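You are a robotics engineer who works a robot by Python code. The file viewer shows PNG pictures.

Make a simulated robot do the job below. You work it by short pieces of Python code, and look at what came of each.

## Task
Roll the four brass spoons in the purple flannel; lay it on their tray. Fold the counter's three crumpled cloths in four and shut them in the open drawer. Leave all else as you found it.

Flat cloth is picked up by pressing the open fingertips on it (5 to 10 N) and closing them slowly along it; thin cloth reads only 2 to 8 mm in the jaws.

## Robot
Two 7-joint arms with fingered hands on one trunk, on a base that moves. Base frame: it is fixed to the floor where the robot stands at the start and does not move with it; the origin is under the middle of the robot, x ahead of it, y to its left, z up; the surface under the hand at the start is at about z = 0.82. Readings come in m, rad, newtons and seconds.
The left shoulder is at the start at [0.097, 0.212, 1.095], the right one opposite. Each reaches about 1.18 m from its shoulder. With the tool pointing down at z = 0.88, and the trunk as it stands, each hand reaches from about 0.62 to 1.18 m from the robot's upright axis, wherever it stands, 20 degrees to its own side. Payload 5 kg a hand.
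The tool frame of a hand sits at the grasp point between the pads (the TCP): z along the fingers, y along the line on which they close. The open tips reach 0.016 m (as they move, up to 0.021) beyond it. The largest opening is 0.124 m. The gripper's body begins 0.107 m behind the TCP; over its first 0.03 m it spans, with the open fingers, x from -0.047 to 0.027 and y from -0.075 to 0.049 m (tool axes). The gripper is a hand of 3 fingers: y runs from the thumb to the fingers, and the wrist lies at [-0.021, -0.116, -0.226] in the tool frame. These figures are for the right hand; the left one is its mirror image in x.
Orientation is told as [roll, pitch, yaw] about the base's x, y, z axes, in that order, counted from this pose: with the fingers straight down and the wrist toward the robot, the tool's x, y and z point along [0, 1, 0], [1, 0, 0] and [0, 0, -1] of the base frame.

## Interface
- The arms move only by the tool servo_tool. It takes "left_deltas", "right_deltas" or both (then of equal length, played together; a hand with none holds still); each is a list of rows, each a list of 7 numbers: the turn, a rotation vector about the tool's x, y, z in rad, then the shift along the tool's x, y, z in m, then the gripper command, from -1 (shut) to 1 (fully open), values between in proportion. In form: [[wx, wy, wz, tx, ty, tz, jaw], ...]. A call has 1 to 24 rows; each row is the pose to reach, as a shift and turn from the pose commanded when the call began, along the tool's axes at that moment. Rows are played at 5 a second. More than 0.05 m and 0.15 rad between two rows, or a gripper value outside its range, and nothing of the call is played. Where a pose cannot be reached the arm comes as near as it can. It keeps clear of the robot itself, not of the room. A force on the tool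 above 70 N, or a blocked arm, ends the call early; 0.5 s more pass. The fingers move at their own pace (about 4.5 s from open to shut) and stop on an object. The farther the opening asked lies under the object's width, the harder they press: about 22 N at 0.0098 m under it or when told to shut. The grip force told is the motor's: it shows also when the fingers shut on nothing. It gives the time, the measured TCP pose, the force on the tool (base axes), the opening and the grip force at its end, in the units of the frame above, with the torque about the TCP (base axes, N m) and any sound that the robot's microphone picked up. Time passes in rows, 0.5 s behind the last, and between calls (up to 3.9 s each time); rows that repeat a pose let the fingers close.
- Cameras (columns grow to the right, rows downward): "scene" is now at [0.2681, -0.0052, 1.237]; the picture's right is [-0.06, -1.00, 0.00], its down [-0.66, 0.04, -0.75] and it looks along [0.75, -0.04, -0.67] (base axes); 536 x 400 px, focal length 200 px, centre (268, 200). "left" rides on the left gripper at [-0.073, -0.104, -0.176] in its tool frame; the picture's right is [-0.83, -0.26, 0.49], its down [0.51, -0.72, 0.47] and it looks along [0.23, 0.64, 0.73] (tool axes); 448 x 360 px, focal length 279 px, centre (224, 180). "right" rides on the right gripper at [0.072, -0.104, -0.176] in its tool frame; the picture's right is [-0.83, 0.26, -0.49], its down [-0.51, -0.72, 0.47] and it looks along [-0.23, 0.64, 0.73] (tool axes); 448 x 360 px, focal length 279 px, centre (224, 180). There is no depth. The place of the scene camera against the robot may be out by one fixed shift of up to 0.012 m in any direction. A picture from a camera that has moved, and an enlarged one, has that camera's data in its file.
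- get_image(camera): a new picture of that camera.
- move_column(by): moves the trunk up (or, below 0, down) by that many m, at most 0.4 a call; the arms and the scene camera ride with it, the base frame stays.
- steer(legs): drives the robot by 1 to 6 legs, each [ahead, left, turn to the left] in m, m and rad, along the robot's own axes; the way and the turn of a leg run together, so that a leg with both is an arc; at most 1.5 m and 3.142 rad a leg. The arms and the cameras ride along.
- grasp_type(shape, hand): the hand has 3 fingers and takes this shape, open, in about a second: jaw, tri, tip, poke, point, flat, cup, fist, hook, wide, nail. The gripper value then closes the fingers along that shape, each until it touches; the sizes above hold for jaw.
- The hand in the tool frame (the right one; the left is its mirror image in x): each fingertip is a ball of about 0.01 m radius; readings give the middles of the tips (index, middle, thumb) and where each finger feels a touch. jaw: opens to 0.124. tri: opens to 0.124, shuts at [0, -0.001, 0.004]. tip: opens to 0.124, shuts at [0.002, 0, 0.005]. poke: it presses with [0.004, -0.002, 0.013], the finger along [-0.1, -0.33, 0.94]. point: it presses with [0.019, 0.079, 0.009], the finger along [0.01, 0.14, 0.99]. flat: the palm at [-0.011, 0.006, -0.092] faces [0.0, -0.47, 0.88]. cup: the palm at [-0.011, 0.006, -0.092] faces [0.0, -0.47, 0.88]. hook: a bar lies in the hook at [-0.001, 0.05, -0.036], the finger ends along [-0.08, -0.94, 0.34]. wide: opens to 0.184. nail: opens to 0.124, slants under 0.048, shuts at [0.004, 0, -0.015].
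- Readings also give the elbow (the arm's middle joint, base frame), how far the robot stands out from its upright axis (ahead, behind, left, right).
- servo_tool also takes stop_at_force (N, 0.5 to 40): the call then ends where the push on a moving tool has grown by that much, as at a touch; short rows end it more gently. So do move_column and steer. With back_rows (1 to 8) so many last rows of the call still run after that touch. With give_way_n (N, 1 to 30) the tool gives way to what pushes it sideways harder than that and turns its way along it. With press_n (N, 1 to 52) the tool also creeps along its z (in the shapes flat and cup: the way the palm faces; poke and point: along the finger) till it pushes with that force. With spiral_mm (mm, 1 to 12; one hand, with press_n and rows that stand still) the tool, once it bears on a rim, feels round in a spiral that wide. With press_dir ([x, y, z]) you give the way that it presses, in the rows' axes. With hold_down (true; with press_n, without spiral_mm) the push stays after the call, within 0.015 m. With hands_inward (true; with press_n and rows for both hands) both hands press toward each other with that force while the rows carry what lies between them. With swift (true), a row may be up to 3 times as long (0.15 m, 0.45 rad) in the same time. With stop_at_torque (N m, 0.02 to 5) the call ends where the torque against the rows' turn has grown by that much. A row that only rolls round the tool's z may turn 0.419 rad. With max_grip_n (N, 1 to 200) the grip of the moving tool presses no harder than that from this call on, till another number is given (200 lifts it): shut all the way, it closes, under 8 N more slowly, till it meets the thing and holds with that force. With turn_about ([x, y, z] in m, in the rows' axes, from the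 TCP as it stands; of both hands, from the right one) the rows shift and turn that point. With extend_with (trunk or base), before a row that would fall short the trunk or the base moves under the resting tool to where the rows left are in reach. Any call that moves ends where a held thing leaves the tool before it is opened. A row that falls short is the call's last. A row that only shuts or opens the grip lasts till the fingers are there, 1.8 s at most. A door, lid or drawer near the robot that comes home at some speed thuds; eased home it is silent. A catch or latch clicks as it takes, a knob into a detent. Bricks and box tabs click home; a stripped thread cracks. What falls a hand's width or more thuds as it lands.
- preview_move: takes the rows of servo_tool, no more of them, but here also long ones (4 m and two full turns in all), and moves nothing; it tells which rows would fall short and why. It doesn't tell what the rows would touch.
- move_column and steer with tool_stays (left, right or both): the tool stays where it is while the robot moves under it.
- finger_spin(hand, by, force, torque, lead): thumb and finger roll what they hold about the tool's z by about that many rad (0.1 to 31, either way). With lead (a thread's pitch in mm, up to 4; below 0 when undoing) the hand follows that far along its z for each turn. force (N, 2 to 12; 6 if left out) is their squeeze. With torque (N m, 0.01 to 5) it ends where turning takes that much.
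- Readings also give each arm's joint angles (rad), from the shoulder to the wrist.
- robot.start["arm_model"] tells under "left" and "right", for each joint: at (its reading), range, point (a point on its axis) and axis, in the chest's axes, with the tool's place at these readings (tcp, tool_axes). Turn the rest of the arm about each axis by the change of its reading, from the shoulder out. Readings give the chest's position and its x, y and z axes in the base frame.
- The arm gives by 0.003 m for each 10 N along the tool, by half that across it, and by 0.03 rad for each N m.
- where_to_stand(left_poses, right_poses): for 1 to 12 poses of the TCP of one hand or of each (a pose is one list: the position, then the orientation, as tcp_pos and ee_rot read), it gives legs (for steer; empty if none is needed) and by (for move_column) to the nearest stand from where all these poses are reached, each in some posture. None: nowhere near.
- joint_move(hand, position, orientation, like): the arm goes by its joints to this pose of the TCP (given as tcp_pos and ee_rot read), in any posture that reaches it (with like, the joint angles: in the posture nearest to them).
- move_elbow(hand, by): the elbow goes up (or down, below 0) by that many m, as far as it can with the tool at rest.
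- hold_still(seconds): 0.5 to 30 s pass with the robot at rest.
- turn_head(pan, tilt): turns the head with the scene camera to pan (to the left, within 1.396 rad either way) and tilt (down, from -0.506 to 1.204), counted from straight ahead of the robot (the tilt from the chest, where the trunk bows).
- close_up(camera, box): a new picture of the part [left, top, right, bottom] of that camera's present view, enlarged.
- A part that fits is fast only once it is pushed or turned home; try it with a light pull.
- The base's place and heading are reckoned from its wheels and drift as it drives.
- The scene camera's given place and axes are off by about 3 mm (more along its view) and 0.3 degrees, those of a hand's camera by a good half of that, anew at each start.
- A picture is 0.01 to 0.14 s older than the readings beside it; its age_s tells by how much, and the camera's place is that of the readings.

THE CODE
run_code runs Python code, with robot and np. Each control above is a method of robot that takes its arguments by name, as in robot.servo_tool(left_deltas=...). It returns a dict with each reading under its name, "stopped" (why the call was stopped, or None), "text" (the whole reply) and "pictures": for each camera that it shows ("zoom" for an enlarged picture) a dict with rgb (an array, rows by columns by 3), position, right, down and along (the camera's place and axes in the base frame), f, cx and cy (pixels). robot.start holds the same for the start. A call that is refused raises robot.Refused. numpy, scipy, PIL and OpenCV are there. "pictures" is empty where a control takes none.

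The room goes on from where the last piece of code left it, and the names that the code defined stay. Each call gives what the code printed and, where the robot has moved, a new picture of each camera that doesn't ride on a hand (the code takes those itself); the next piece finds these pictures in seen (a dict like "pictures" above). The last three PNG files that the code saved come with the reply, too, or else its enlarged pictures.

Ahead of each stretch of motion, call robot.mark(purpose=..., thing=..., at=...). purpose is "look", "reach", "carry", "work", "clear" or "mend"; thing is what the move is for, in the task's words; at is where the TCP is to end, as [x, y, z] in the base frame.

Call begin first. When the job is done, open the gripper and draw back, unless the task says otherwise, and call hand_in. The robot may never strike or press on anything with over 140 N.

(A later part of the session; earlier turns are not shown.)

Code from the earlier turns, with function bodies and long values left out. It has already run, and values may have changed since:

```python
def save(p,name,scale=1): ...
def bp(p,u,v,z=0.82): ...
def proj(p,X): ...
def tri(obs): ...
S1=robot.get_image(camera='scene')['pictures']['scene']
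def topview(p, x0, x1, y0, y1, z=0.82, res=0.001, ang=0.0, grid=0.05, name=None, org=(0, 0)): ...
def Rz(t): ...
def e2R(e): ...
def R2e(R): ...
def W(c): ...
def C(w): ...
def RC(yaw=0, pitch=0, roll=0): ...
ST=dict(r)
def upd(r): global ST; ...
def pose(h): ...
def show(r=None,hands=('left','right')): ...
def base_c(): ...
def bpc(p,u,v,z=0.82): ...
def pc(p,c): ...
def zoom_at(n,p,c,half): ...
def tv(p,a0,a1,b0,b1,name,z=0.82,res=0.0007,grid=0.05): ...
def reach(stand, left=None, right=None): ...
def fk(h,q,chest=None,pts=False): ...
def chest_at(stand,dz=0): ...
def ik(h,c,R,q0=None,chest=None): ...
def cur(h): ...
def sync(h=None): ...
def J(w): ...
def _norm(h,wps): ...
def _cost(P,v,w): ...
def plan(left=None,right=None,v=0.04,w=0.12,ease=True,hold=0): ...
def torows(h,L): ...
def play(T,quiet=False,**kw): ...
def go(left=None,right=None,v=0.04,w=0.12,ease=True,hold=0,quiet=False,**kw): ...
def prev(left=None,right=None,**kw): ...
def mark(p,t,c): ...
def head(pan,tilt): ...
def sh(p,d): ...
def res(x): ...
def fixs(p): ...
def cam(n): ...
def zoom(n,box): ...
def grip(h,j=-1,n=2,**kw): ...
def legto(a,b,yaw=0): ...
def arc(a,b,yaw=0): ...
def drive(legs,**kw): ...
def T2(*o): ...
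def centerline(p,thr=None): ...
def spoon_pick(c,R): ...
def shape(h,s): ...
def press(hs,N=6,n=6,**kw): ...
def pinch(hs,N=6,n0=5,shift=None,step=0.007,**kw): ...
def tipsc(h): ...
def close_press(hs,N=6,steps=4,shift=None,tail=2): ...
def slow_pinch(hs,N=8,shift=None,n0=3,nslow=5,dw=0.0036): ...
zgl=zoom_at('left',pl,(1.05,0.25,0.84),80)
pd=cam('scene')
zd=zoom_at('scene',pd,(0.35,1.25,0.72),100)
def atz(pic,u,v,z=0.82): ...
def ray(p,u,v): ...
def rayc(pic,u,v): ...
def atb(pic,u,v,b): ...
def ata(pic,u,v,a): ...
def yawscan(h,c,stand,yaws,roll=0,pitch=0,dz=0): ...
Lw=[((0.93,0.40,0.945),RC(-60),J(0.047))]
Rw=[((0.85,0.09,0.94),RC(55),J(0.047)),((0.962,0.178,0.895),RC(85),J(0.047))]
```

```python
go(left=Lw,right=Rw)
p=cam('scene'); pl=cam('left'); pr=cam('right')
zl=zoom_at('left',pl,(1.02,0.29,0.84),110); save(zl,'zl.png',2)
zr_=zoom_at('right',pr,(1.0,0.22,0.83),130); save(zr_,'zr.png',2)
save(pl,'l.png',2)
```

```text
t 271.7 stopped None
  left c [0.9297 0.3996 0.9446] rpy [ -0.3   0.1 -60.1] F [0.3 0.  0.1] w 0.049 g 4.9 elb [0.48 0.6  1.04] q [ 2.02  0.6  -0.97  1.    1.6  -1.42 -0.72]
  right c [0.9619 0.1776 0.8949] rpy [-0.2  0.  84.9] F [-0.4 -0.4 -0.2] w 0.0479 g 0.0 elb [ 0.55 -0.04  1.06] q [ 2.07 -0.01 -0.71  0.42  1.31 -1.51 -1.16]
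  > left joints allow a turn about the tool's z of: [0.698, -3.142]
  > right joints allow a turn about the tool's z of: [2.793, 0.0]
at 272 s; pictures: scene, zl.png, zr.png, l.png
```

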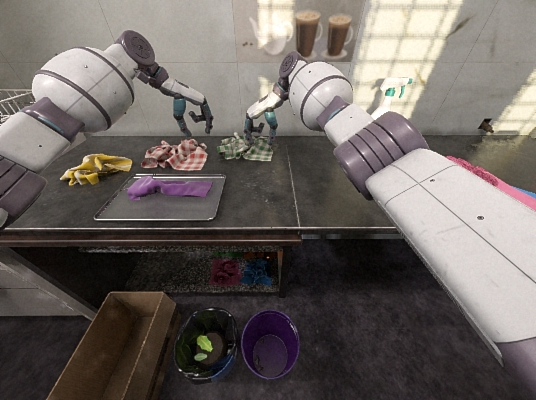

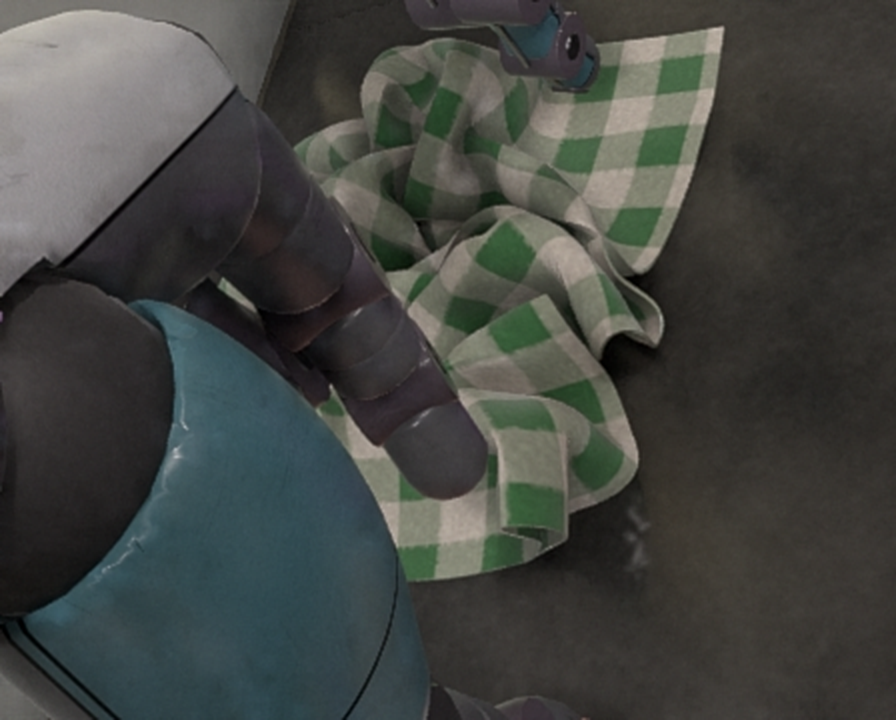

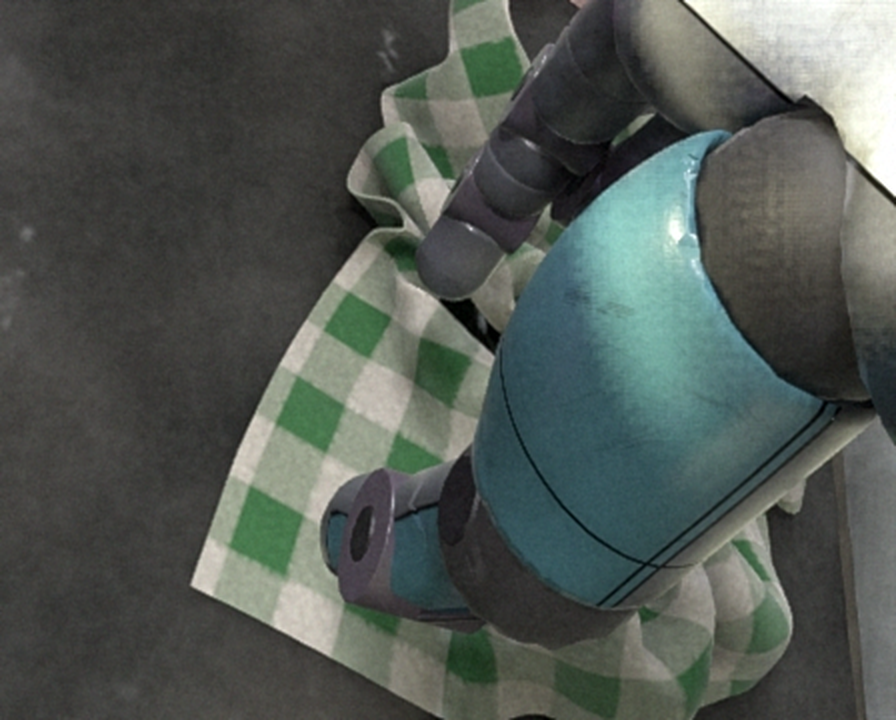

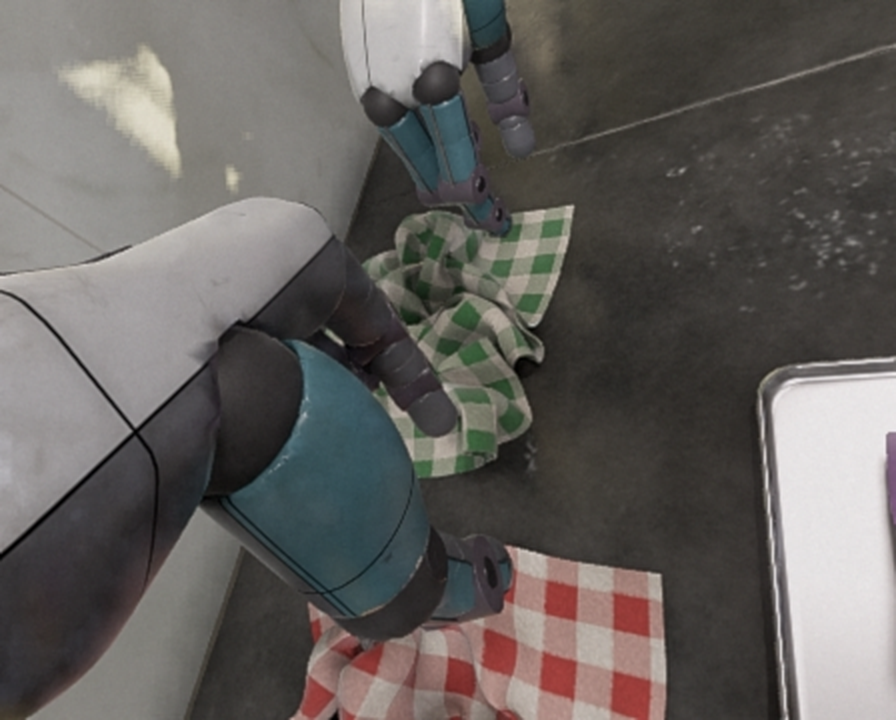

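```python
c0=T2((zl,548,295),(zgl,528,30)); print(c0)
z1=zoom_at('left',pl,c0[0],40); save(z1,'z1.png',2)
z2=zoom_at('scene',p,c0[0],18); save(z2,'z2.png',2)
z3=zoom_at('right',pr,c0[0],50); save(z3,'z3.png',2)
print([atz(zr_,*x) for x in [(192,585),(245,437),(345,265),(440,720)]])
print([atz(zl,*x) for x in [(723,27),(705,150),(645,272),(600,42)]])
```

```text
(array([0.985 , 0.2697, 0.8423]), [array([ 0.1, -0.7]), array([-0.8,  1. ])])
[array([0.947, 0.138, 0.82 ]), array([0.948, 0.178, 0.82 ]), array([0.962, 0.242, 0.82 ]), array([1.022, 0.127, 0.82 ])]
[array([0.944, 0.146, 0.82 ]), array([0.946, 0.202, 0.82 ]), array([0.962, 0.251, 0.82 ]), array([0.995, 0.138, 0.82 ])]
at 272 s; pictures: z1.png, z2.png, z3.png
```

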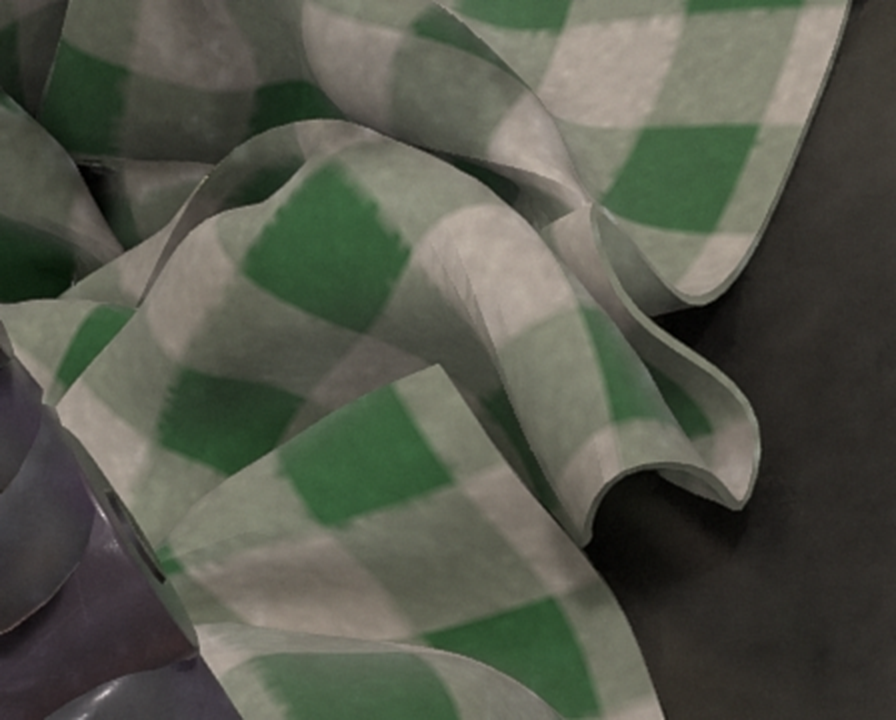

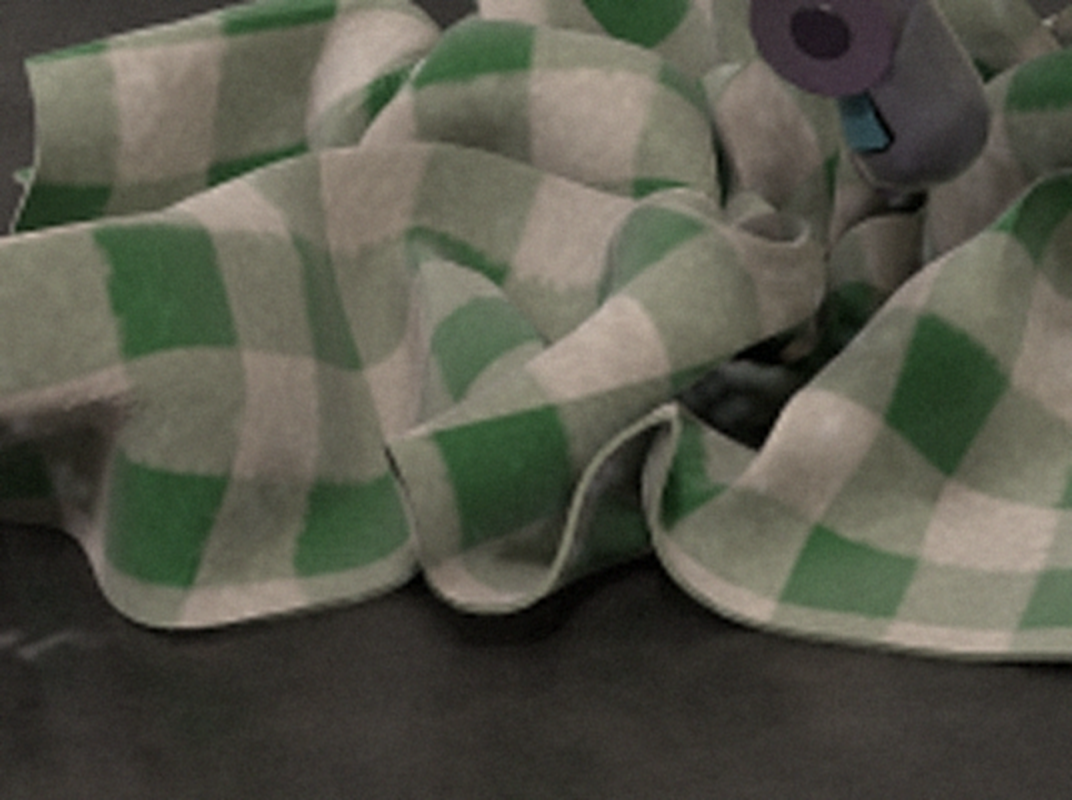

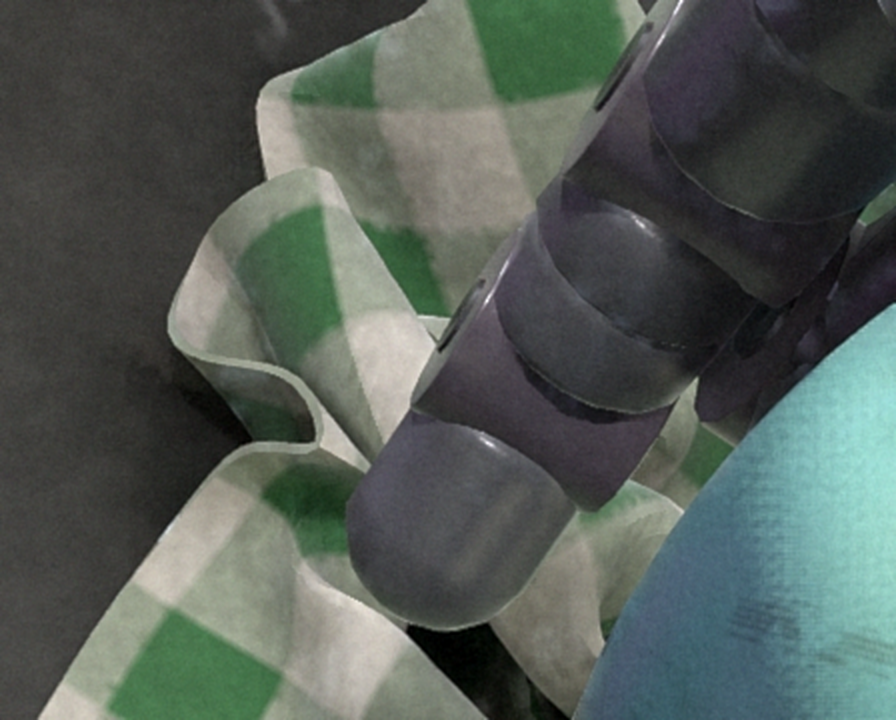

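```python
mark('reach','green cloth',(0.961,0.184,0.834))
go(right=[((0.961,0.184,0.850),RC(84),J(0.047)),((0.961,0.184,0.836),RC(84),J(0.047))],v=0.02,quiet=True)
slow_pinch(['right'],N=8)
pr=cam('right'); z=zoom_at('right',pr,cur('right')[0],70); save(z,'z1.png',2)
pl=cam('left'); z=zoom_at('left',pl,cur('right')[0],60); save(z,'z2.png',2)
```

```text
t 277.9 stopped None
  right c [0.9603 0.1848 0.8312] rpy [ 0.1 -0.1 84.3] F [-0.6 -1.4  9.3] w 0.0104 g 21.3 elb [ 0.54 -0.04  1.03] q [ 2.   -0.02 -0.7   0.42  1.28 -1.45 -1.18]
  > right_touch: [[0.0079, 0.0103, 0.0145], -, -]
  > right joints allow a turn about the tool's z of: [2.793, 0.0]
at 278 s; pictures: scene, z1.png, z2.png
```

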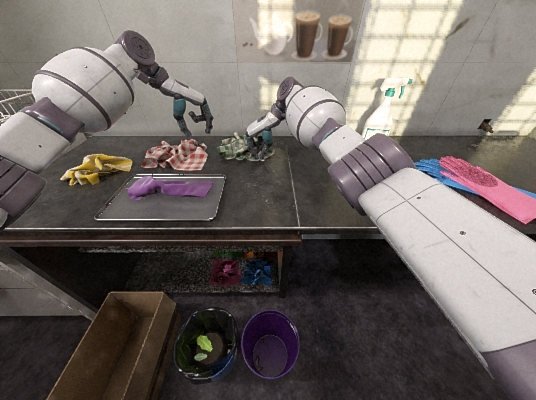

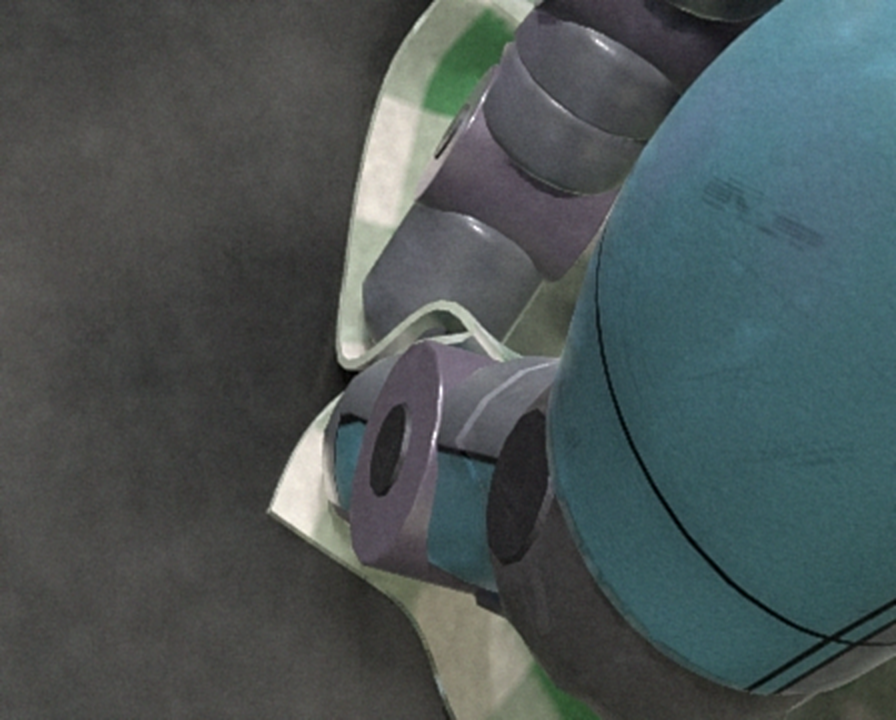

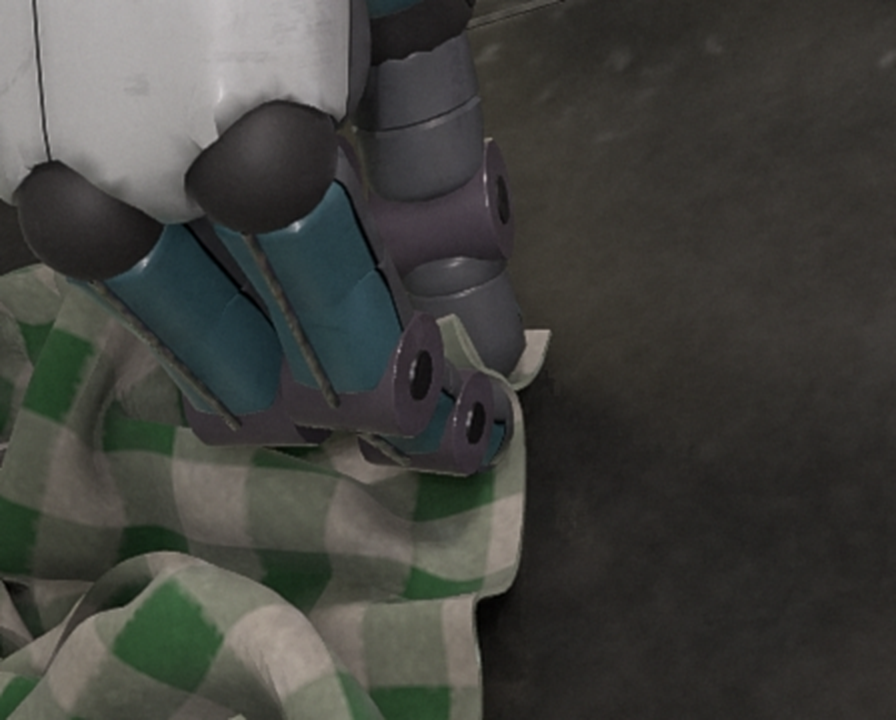

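```python
mark('work','green cloth',(0.74,-0.12,0.86))
Rw=[((0.94,0.16,0.855),RC(84),-1),((0.82,0.02,0.865),RC(86),-1),((0.74,-0.12,0.86),RC(88),-1)]
Lw=[((0.90,0.38,0.95),RC(-65),J(0.047)),((0.84,0.32,0.95),RC(-75),J(0.047)),((0.78,0.25,0.945),RC(-85),J(0.047))]
go(left=Lw,right=Rw,v=0.035)
p=cam('scene'); pl=cam('left'); pr=cam('right')
z1=zoom_at('scene',p,(0.85,0.05,0.83),75); save(z1,'z1.png',2)
save(pl,'l.png',2); save(pr,'r.png',2)
```

```text
t 281.2 stopped None
  left c [0.78   0.2505 0.9443] rpy [  0.1   0.2 -85. ] F [0.4 0.3 0.1] w 0.0469 g 0.1 elb [0.46 0.61 1.  ] q [ 1.93  0.63 -0.97  1.48  1.72 -1.49 -0.69]
  right c [ 0.7396 -0.1198  0.8564] rpy [-0.   0.4 87.8] F [-0.2  0.3 -0.5] w 0.007 g 22.3 elb [ 0.38 -0.36  0.88] q [ 1.51  0.68 -0.46  1.55  1.53 -1.76 -0.92]
  > left joints allow a turn about the tool's z of: [2.269, -3.665]
  > right joints allow a turn about the tool's z of: [3.665, -2.094]
at 281 s; pictures: scene, z1.png, l.png, r.png
```

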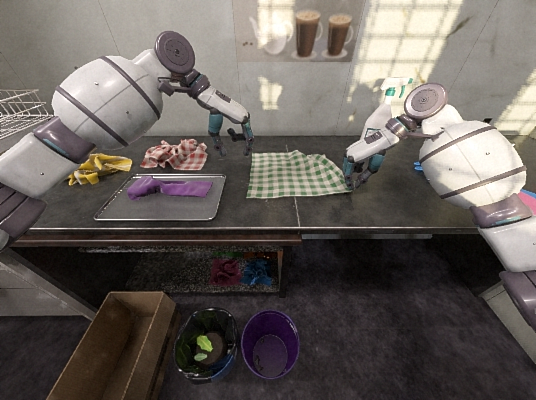

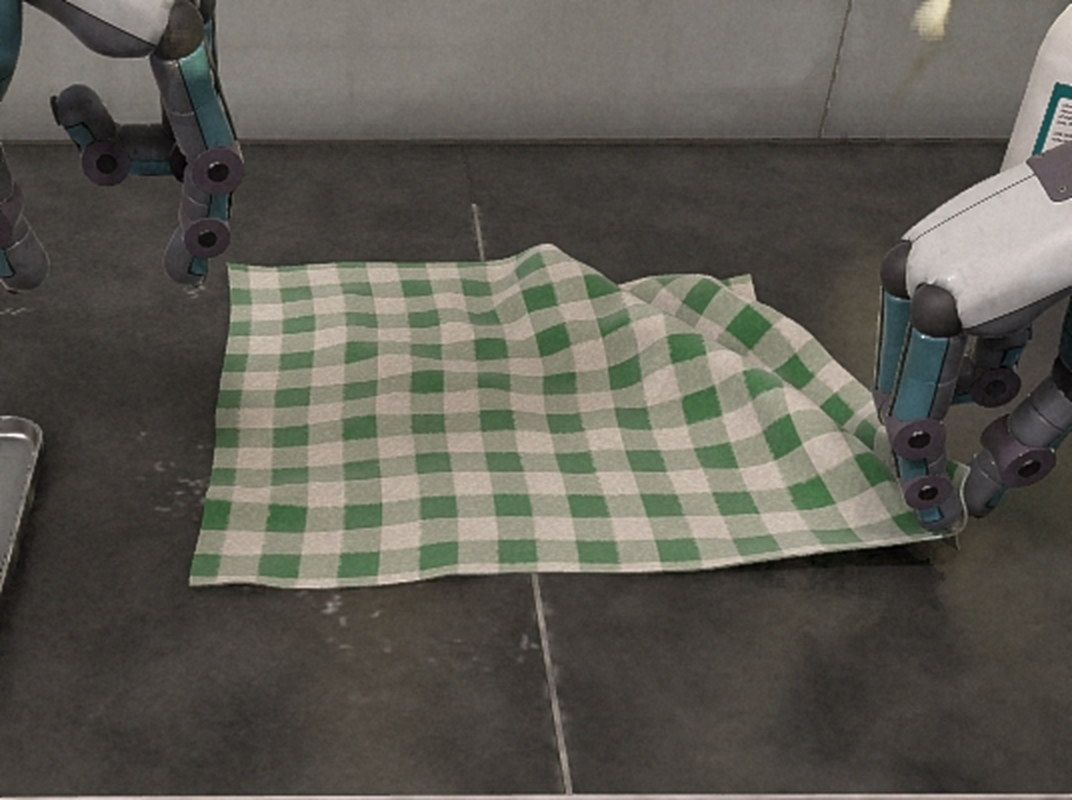

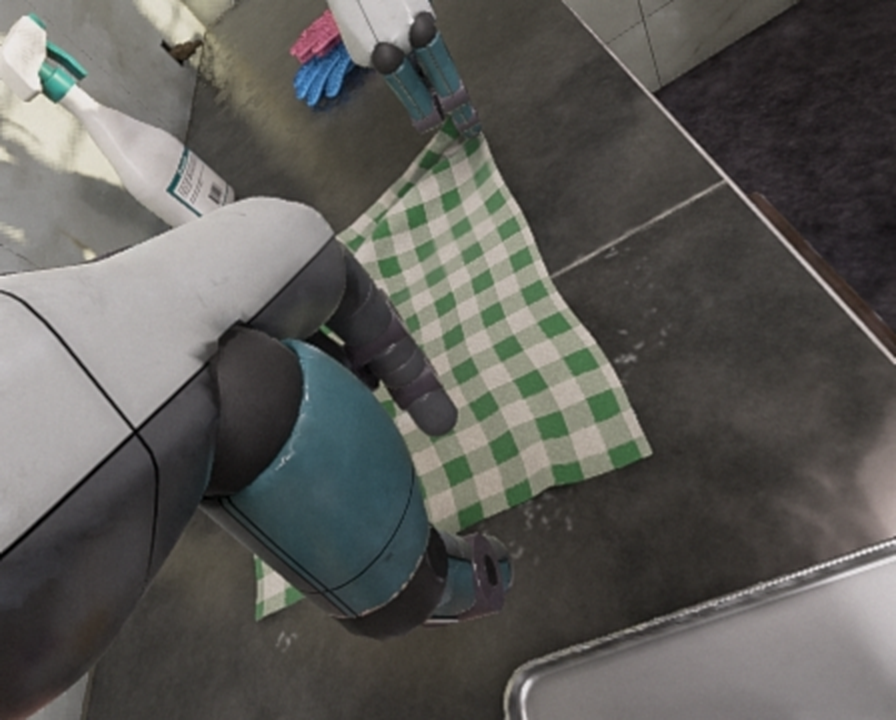

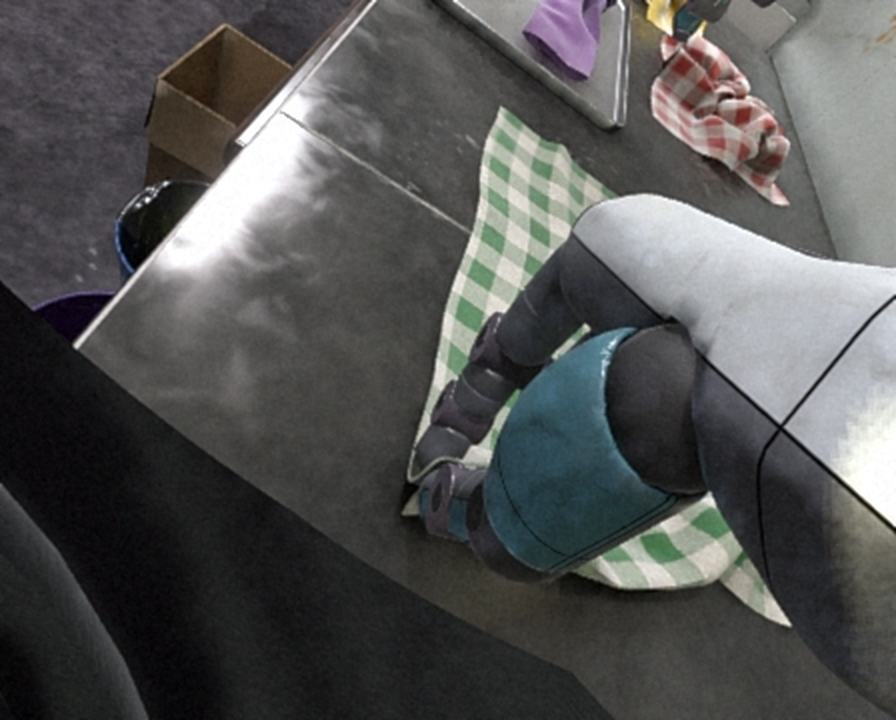

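```python
for n,x in dict(NL=(190,584),FL=(228,264),FR=(750,274),nm=(535,573),n2=(330,588),n3=(690,570),fm=(480,262),lm=(217,420)).items(): print(n,atz(z1,*x))
print('left cam',[atz(pl,*x) for x in [(651,455),(256,619),(553,280),(598,345),(455,533)]])
print('right cam',[atz(pr,*x) for x in [(501,107),(791,626),(470,232)]])
tv(z1,0.65,1.12,-0.22,0.3,'tv.png')
```

```text
NL [0.717 0.219 0.82 ]
FL [1.014 0.22  0.82 ]
FR [ 1.001 -0.093  0.82 ]
nm [0.724 0.064 0.82 ]
n2 [0.714 0.156 0.82 ]
n3 [ 0.726 -0.007  0.82 ]
fm [1.016 0.067 0.82 ]
lm [0.847 0.215 0.82 ]
left cam [array([0.715, 0.22 , 0.82 ]), array([1.002, 0.22 , 0.82 ]), array([0.724, 0.073, 0.82 ]), array([0.715, 0.14 , 0.82 ]), array([0.84 , 0.218, 0.82 ])]
right cam [array([0.717, 0.217, 0.82 ]), array([ 0.988, -0.087,  0.82 ]), array([0.726, 0.06 , 0.82 ])]
at 281 s; pictures: tv.png
```

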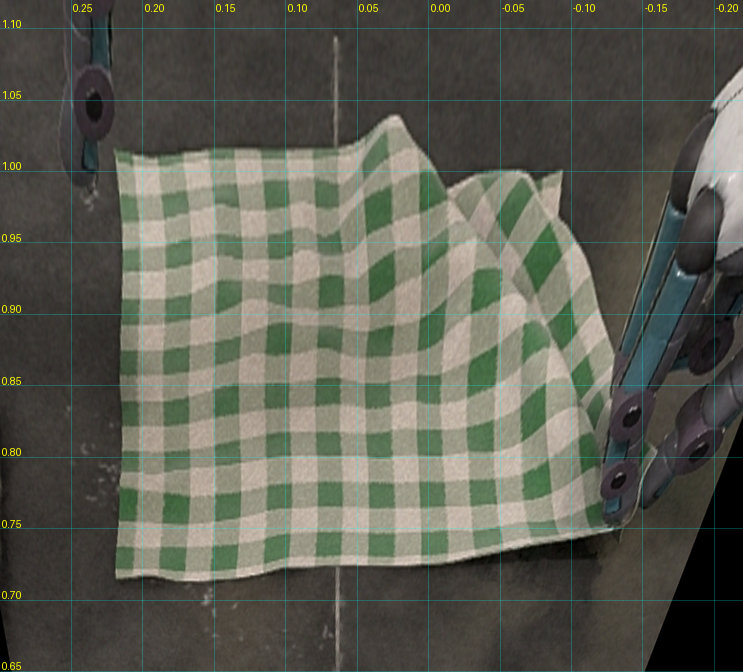

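```python
mark('work','green cloth',(0.725,-0.145,0.833))
go(right=[((0.728,-0.122,0.836),RC(88),-1)],v=0.015,quiet=True)
def unpinch(hs,N=4,w1=0.05,shift=None,n=8,tail=1,n0=1):
    T={}
    for h in hs:
        c,R=cur(h); s=np.array((shift or {}).get(h,[0,0,0]),float); w0=ST[h+'_width']
        T[h]=[(c,R,-1)]*n0+[(c+s*k/n,R,J(w0+(w1-w0)*k/n)) for k in range(1,n+1)]; T[h]+=[T[h][-1]]*tail
    return play(T,press_n=N)
unpinch(['right'],N=4,w1=0.05,shift={'right':[0,-0.023,0]})
mark('reach','green cloth',(0.86,-0.165,0.90))
c=cur('right')[0]
go(right=[(c+[0,0,0.03],RC(85),J(0.05)),((0.80,-0.17,0.905),RC(45),J(0.047)),((0.85,-0.175,0.905),RC(5),J(0.047))],
   left=[((0.80,0.24,0.935),RC(-70),J(0.047)),((0.84,0.22,0.91),RC(-35),J(0.047)),((0.862,0.207,0.885),RC(0),J(0.047))])
p=cam('scene'); pl=cam('left'); pr=cam('right')
z1=zoom_at('scene',p,(0.85,0.02,0.83),75); save(z1,'z1.png',2)
tv(z1,0.65,1.12,-0.25,0.3,'tv.png'); save(pr,'r.png',2)
```

```text
t 284.9 stopped None
  right c [ 0.7278 -0.1449  0.8358] rpy [-0.  -0.1 88.3] F [-0.2  0.2 -0.5] w 0.0462 g 0.0 elb [ 0.36 -0.37  0.87] q [ 1.46  0.72 -0.43  1.56  1.55 -1.75 -0.97]
  > right joints allow a turn about the tool's z of: [3.665, -2.094]
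t 288.3 stopped None
  left c [0.8615 0.2065 0.8855] rpy [-0.4  0.2  0.2] F [0.4 0.1 0.1] w 0.0469 g 0.1 elb [0.49 0.57 1.  ] q [ 1.94  0.53 -1.16  1.61  0.82 -1.48  0.96]
  right c [ 0.85   -0.1756  0.9043] rpy [ 0.2 -0.1  5. ] F [-0.3 -0.  -0.2] w 0.0467 g 0.1 elb [ 0.39 -0.36  0.89] q [ 1.56  0.68 -0.47  1.63  0.78 -1.58  0.33]
  > left joints allow a turn about the tool's z of: [2.618, -2.618]
  > right joints allow a turn about the tool's z of: [2.967, -2.269]
at 288 s; pictures: scene, z1.png, tv.png, r.png
```

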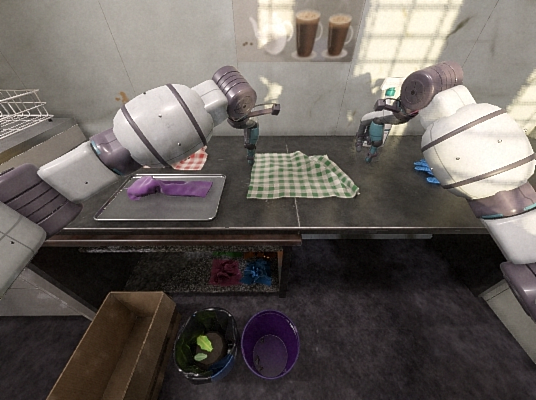

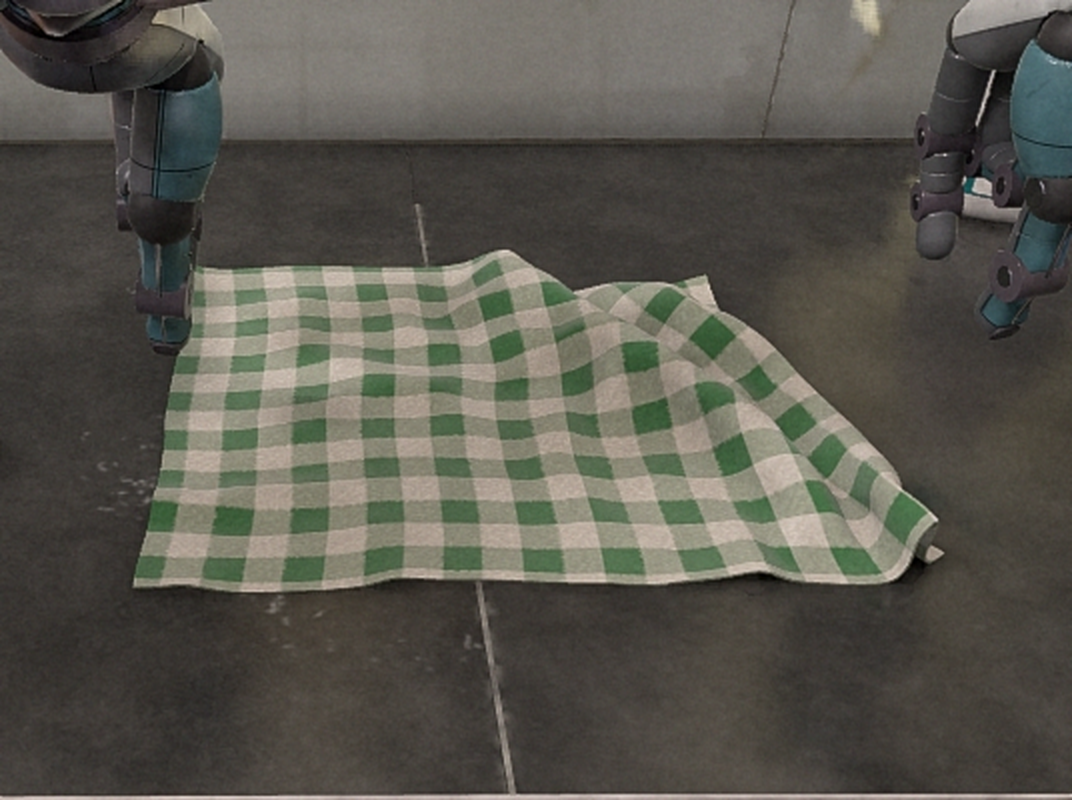

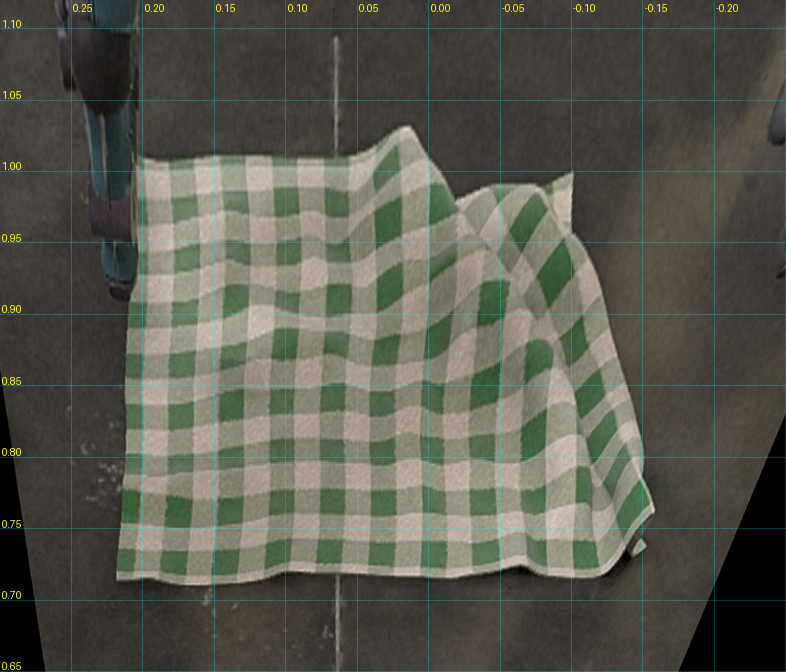

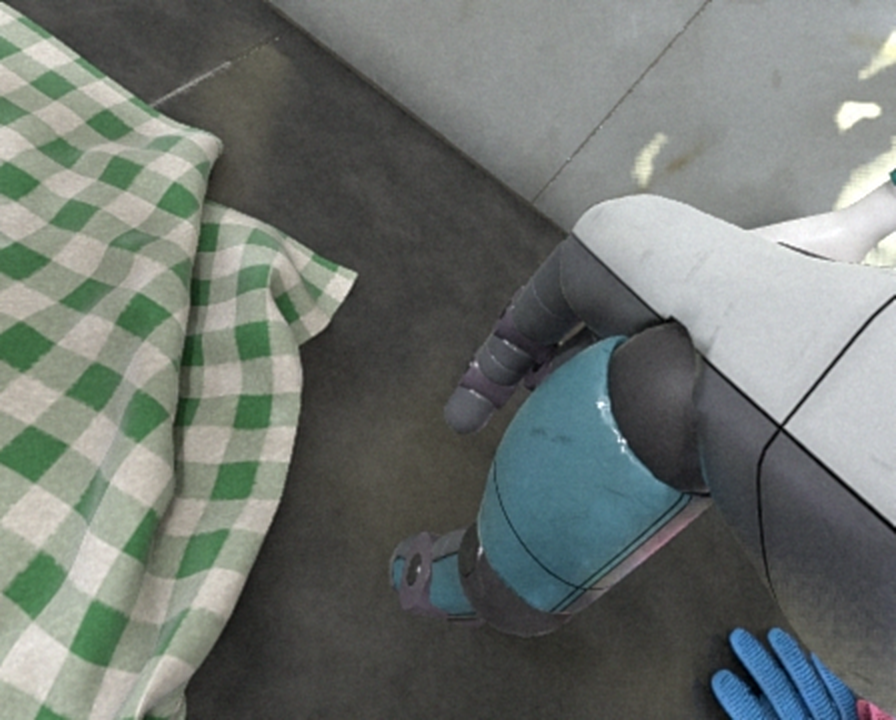

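```python
z2=zoom('right',[40,110,240,350]); save(z2,'z2.png',2)
z3=zoom_at('scene',p,(0.86,-0.1,0.83),36); save(z3,'z3.png',2)
z4=zoom_at('left',pl,(0.86,0.2,0.82),100); save(z4,'z4.png',2)
print(z2['rgb'].shape)
```

```text
(360, 448, 3)
at 288 s; pictures: z2.png, z3.png, z4.png
```

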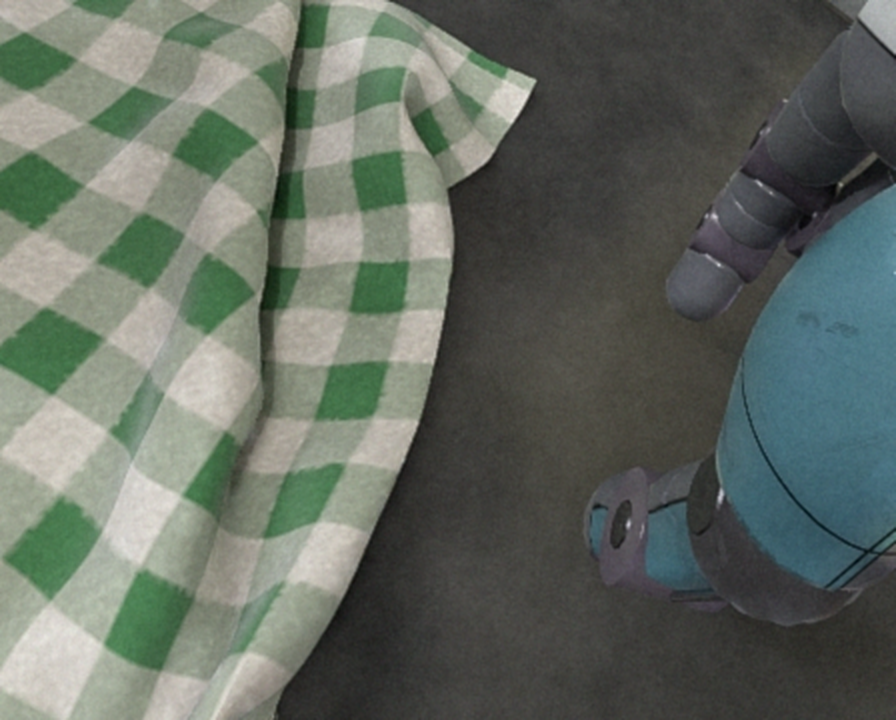

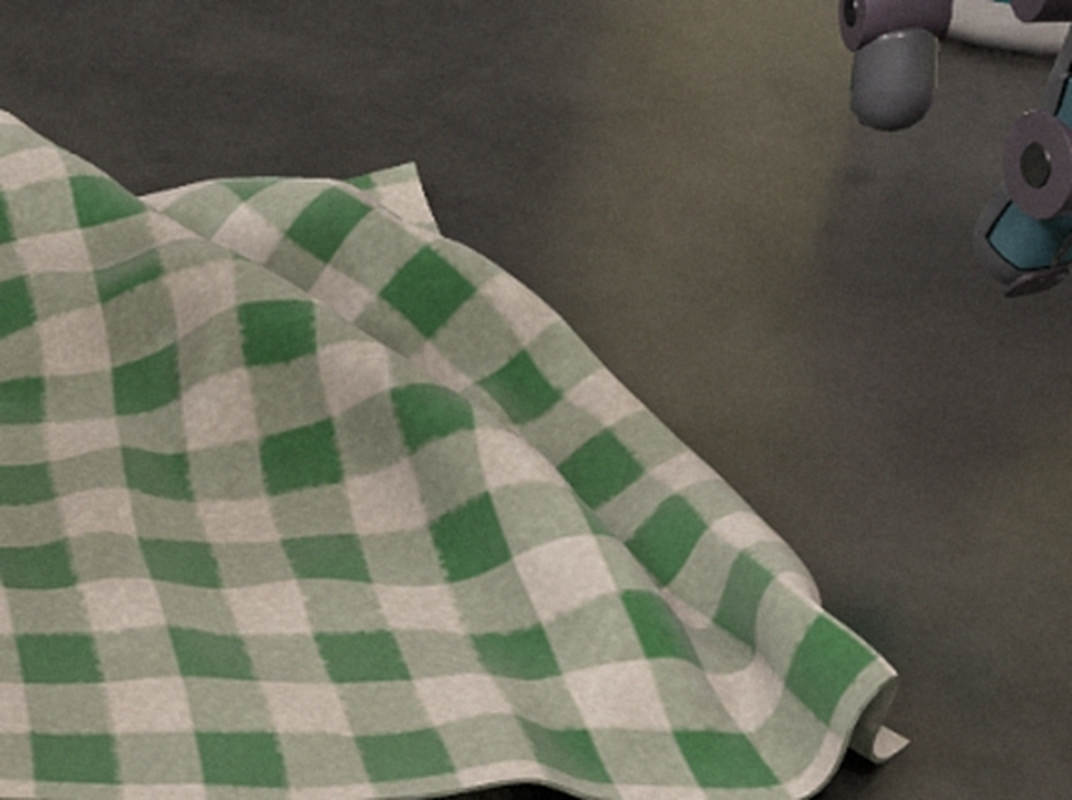

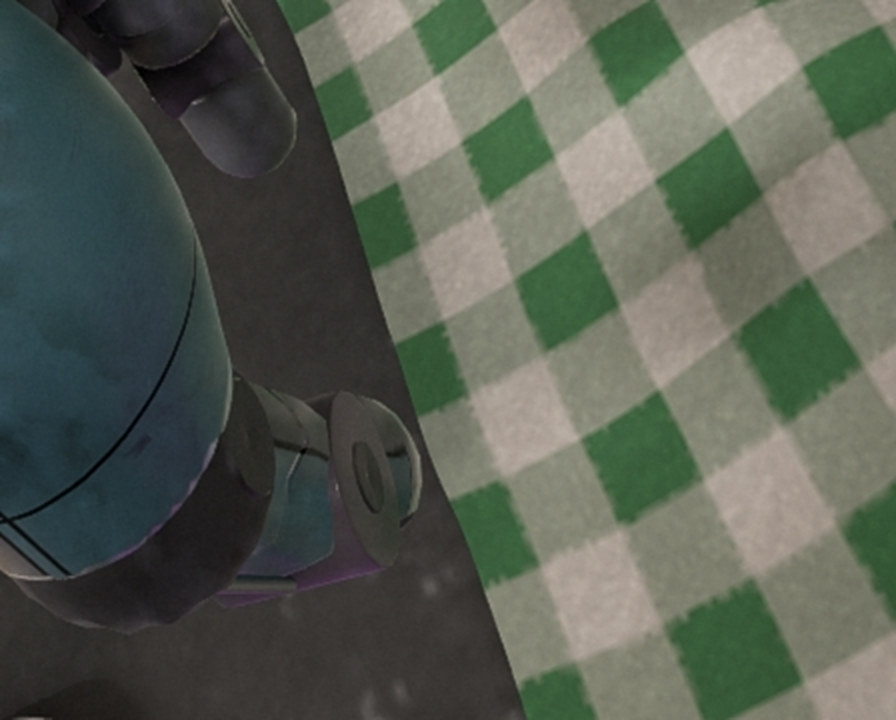

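```python
print([atz(z2,*x) for x in [(535,80),(490,160),(430,25),(485,100),(450,230),(420,420)]])
print(T2((z2,535,80),(z3,414,163)), T2((z2,352,390),(z3,520,385)),T2((z2,382,287),(z3,428,290)),T2((z2,352,390),(z3,603,467)))
print([atz(z4,*x) for x in [(315,88),(335,140),(353,205),(372,268),(395,345),(420,415),(450,498),(487,587),(522,682)]])
print([atz(pl,*x) for x in []]); save(pl,'l.png',2)
```

```text
[array([ 0.991, -0.097,  0.82 ]), array([ 0.942, -0.102,  0.82 ]), array([ 0.982, -0.051,  0.82 ]), array([ 0.966, -0.086,  0.82 ]), array([ 0.906, -0.105,  0.82 ]), array([ 0.842, -0.132,  0.82 ])]
(array([ 0.9849, -0.0969,  0.8271]), [array([-0.1, -1.1]), array([1. , 1.1])]) (array([ 0.8376, -0.0987,  0.8422]), [array([-10.7, -21. ]), array([26. , 11.2])]) (array([ 0.87  , -0.0855,  0.846 ]), [array([-11.4, -25.5]), array([30.2, 16.4])]) (array([ 0.8371, -0.11  ,  0.8253]), [array([-0. , -0.1]), array([0.1, 0.1])])
[array([0.938, 0.207, 0.82 ]), array([0.922, 0.207, 0.82 ]), array([0.903, 0.208, 0.82 ]), array([0.887, 0.209, 0.82 ]), array([0.868, 0.21 , 0.82 ]), array([0.852, 0.21 , 0.82 ]), array([0.835, 0.21 , 0.82 ]), array([0.818, 0.209, 0.82 ]), array([0.801, 0.209, 0.82 ])]
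[]
at 288 s; pictures: l.png
```

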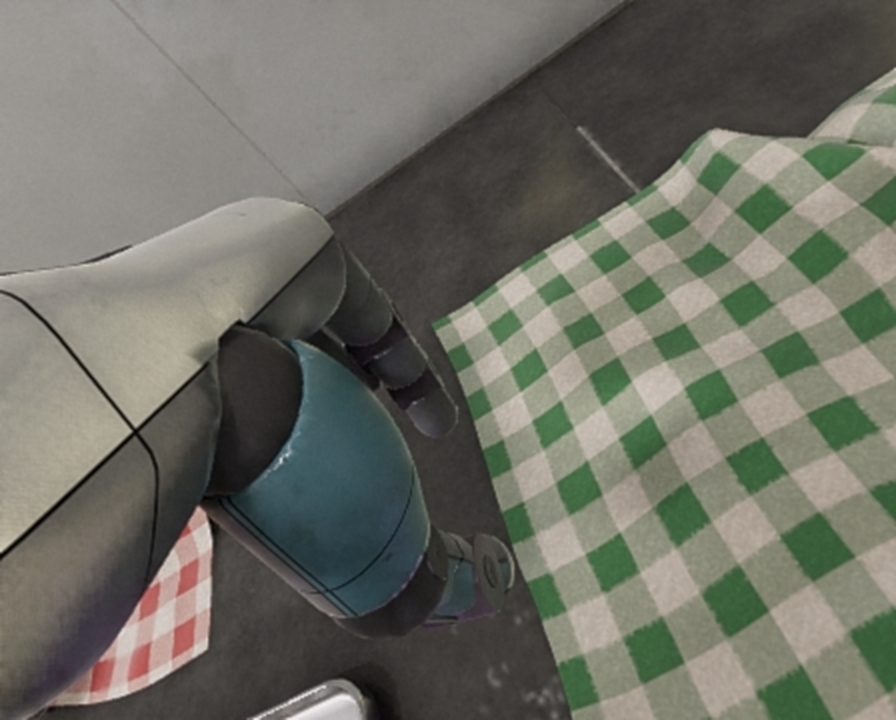

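```python
def tcp_for_tip(h,R,tipc,i=0):
    t=np.array(ST[h+'_fingertips'][i]); return np.array(tipc)-C(R@t)
Rr=RC(50,7)
t0=tcp_for_tip('right',Rr,(0.968,-0.085,0.834)); print(t0)
mark('work','green cloth',t0)
Lw=[((0.859,0.199,0.87),RC(0),J(0.047)),((0.858,0.197,0.85),RC(0),J(0.047)),((0.858,0.197,0.836),RC(0),J(0.047))]
Rw=[(t0+[-0.02,-0.02,0.055],RC(42,5),J(0.047)),(t0+[0,0,0.02],Rr,J(0.047)),(t0+[0,0,0.001],Rr,J(0.047))]
print(prev(left=Lw,right=Rw))
go(left=Lw,right=Rw,v=0.03,quiet=True)
press(['left','right'],N=4,n=4)
cl,Rl=cur('left'); cr,Rr_=cur('right')
go(left=[(cl,Rl,J(0.047))],right=[(cr+[0.005,-0.095,0],Rr_,J(0.047))],v=0.015,press_n=4)
p=cam('scene'); z1=zoom_at('scene',p,(0.85,0.02,0.83),75); save(z1,'z1.png',2)
pr=cam('right'); save(pr,'r.png',2)
```

```text
[ 0.9475 -0.1102  0.8432]
9 rows: every row is in reach
left fingertips at the last pose, as now bent (base frame): [[0.908, -0.099, 0.831], [0.876, -0.074, 0.892], [0.844, -0.077, 0.832]]
right fingertips at the last pose, as now bent (base frame): [[0.89, -0.39, 0.835], [0.872, -0.417, 0.901], [0.832, -0.426, 0.844]]
None
t 291.7 stopped None
  left c [0.8584 0.1975 0.8321] rpy [ 0.1 -0.2  0. ] F [ 0.5 -0.2  3.3] w 0.0469 g 0.0 elb [0.48 0.57 0.97] q [ 1.88  0.53 -1.2   1.61  0.76 -1.43  0.99]
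  right c [ 0.947  -0.1109  0.8372] rpy [-0.2  7.1 49.9] F [0.2 0.2 0.9] w 0.0467 g 0.0 elb [ 0.49 -0.25  0.94] q [ 1.79  0.43 -0.59  0.97  1.08 -1.51 -0.63]
  > left joints allow a turn about the tool's z of: [2.793, -2.443]
  > right joints allow a turn about the tool's z of: [2.793, -0.524]
t 293.8 stopped None
  left c [0.8581 0.1973 0.8324] rpy [ 0.1 -0.1  0.1] F [ 1.  -0.2  4.1] w 0.0459 g 0.0 elb [0.48 0.57 0.97] q [ 1.88  0.52 -1.2   1.61  0.76 -1.43  0.99]
  right c [ 0.9515 -0.2057  0.8371] rpy [-0.1  6.8 49.9] F [-0.1  1.   2.3] w 0.0461 g 0.1 elb [ 0.48 -0.27  0.96] q [ 1.83  0.48 -0.55  0.83  1.11 -1.52 -0.8 ]
  > right_touch: [[0.0047, 0.0371, 0.0163], -, -]
  > left joints allow a turn about the tool's z of: [2.793, -2.443]
  > right joints allow a turn about the tool's z of: [2.793, -0.349]
at 294 s; pictures: scene, z1.png, r.png
```

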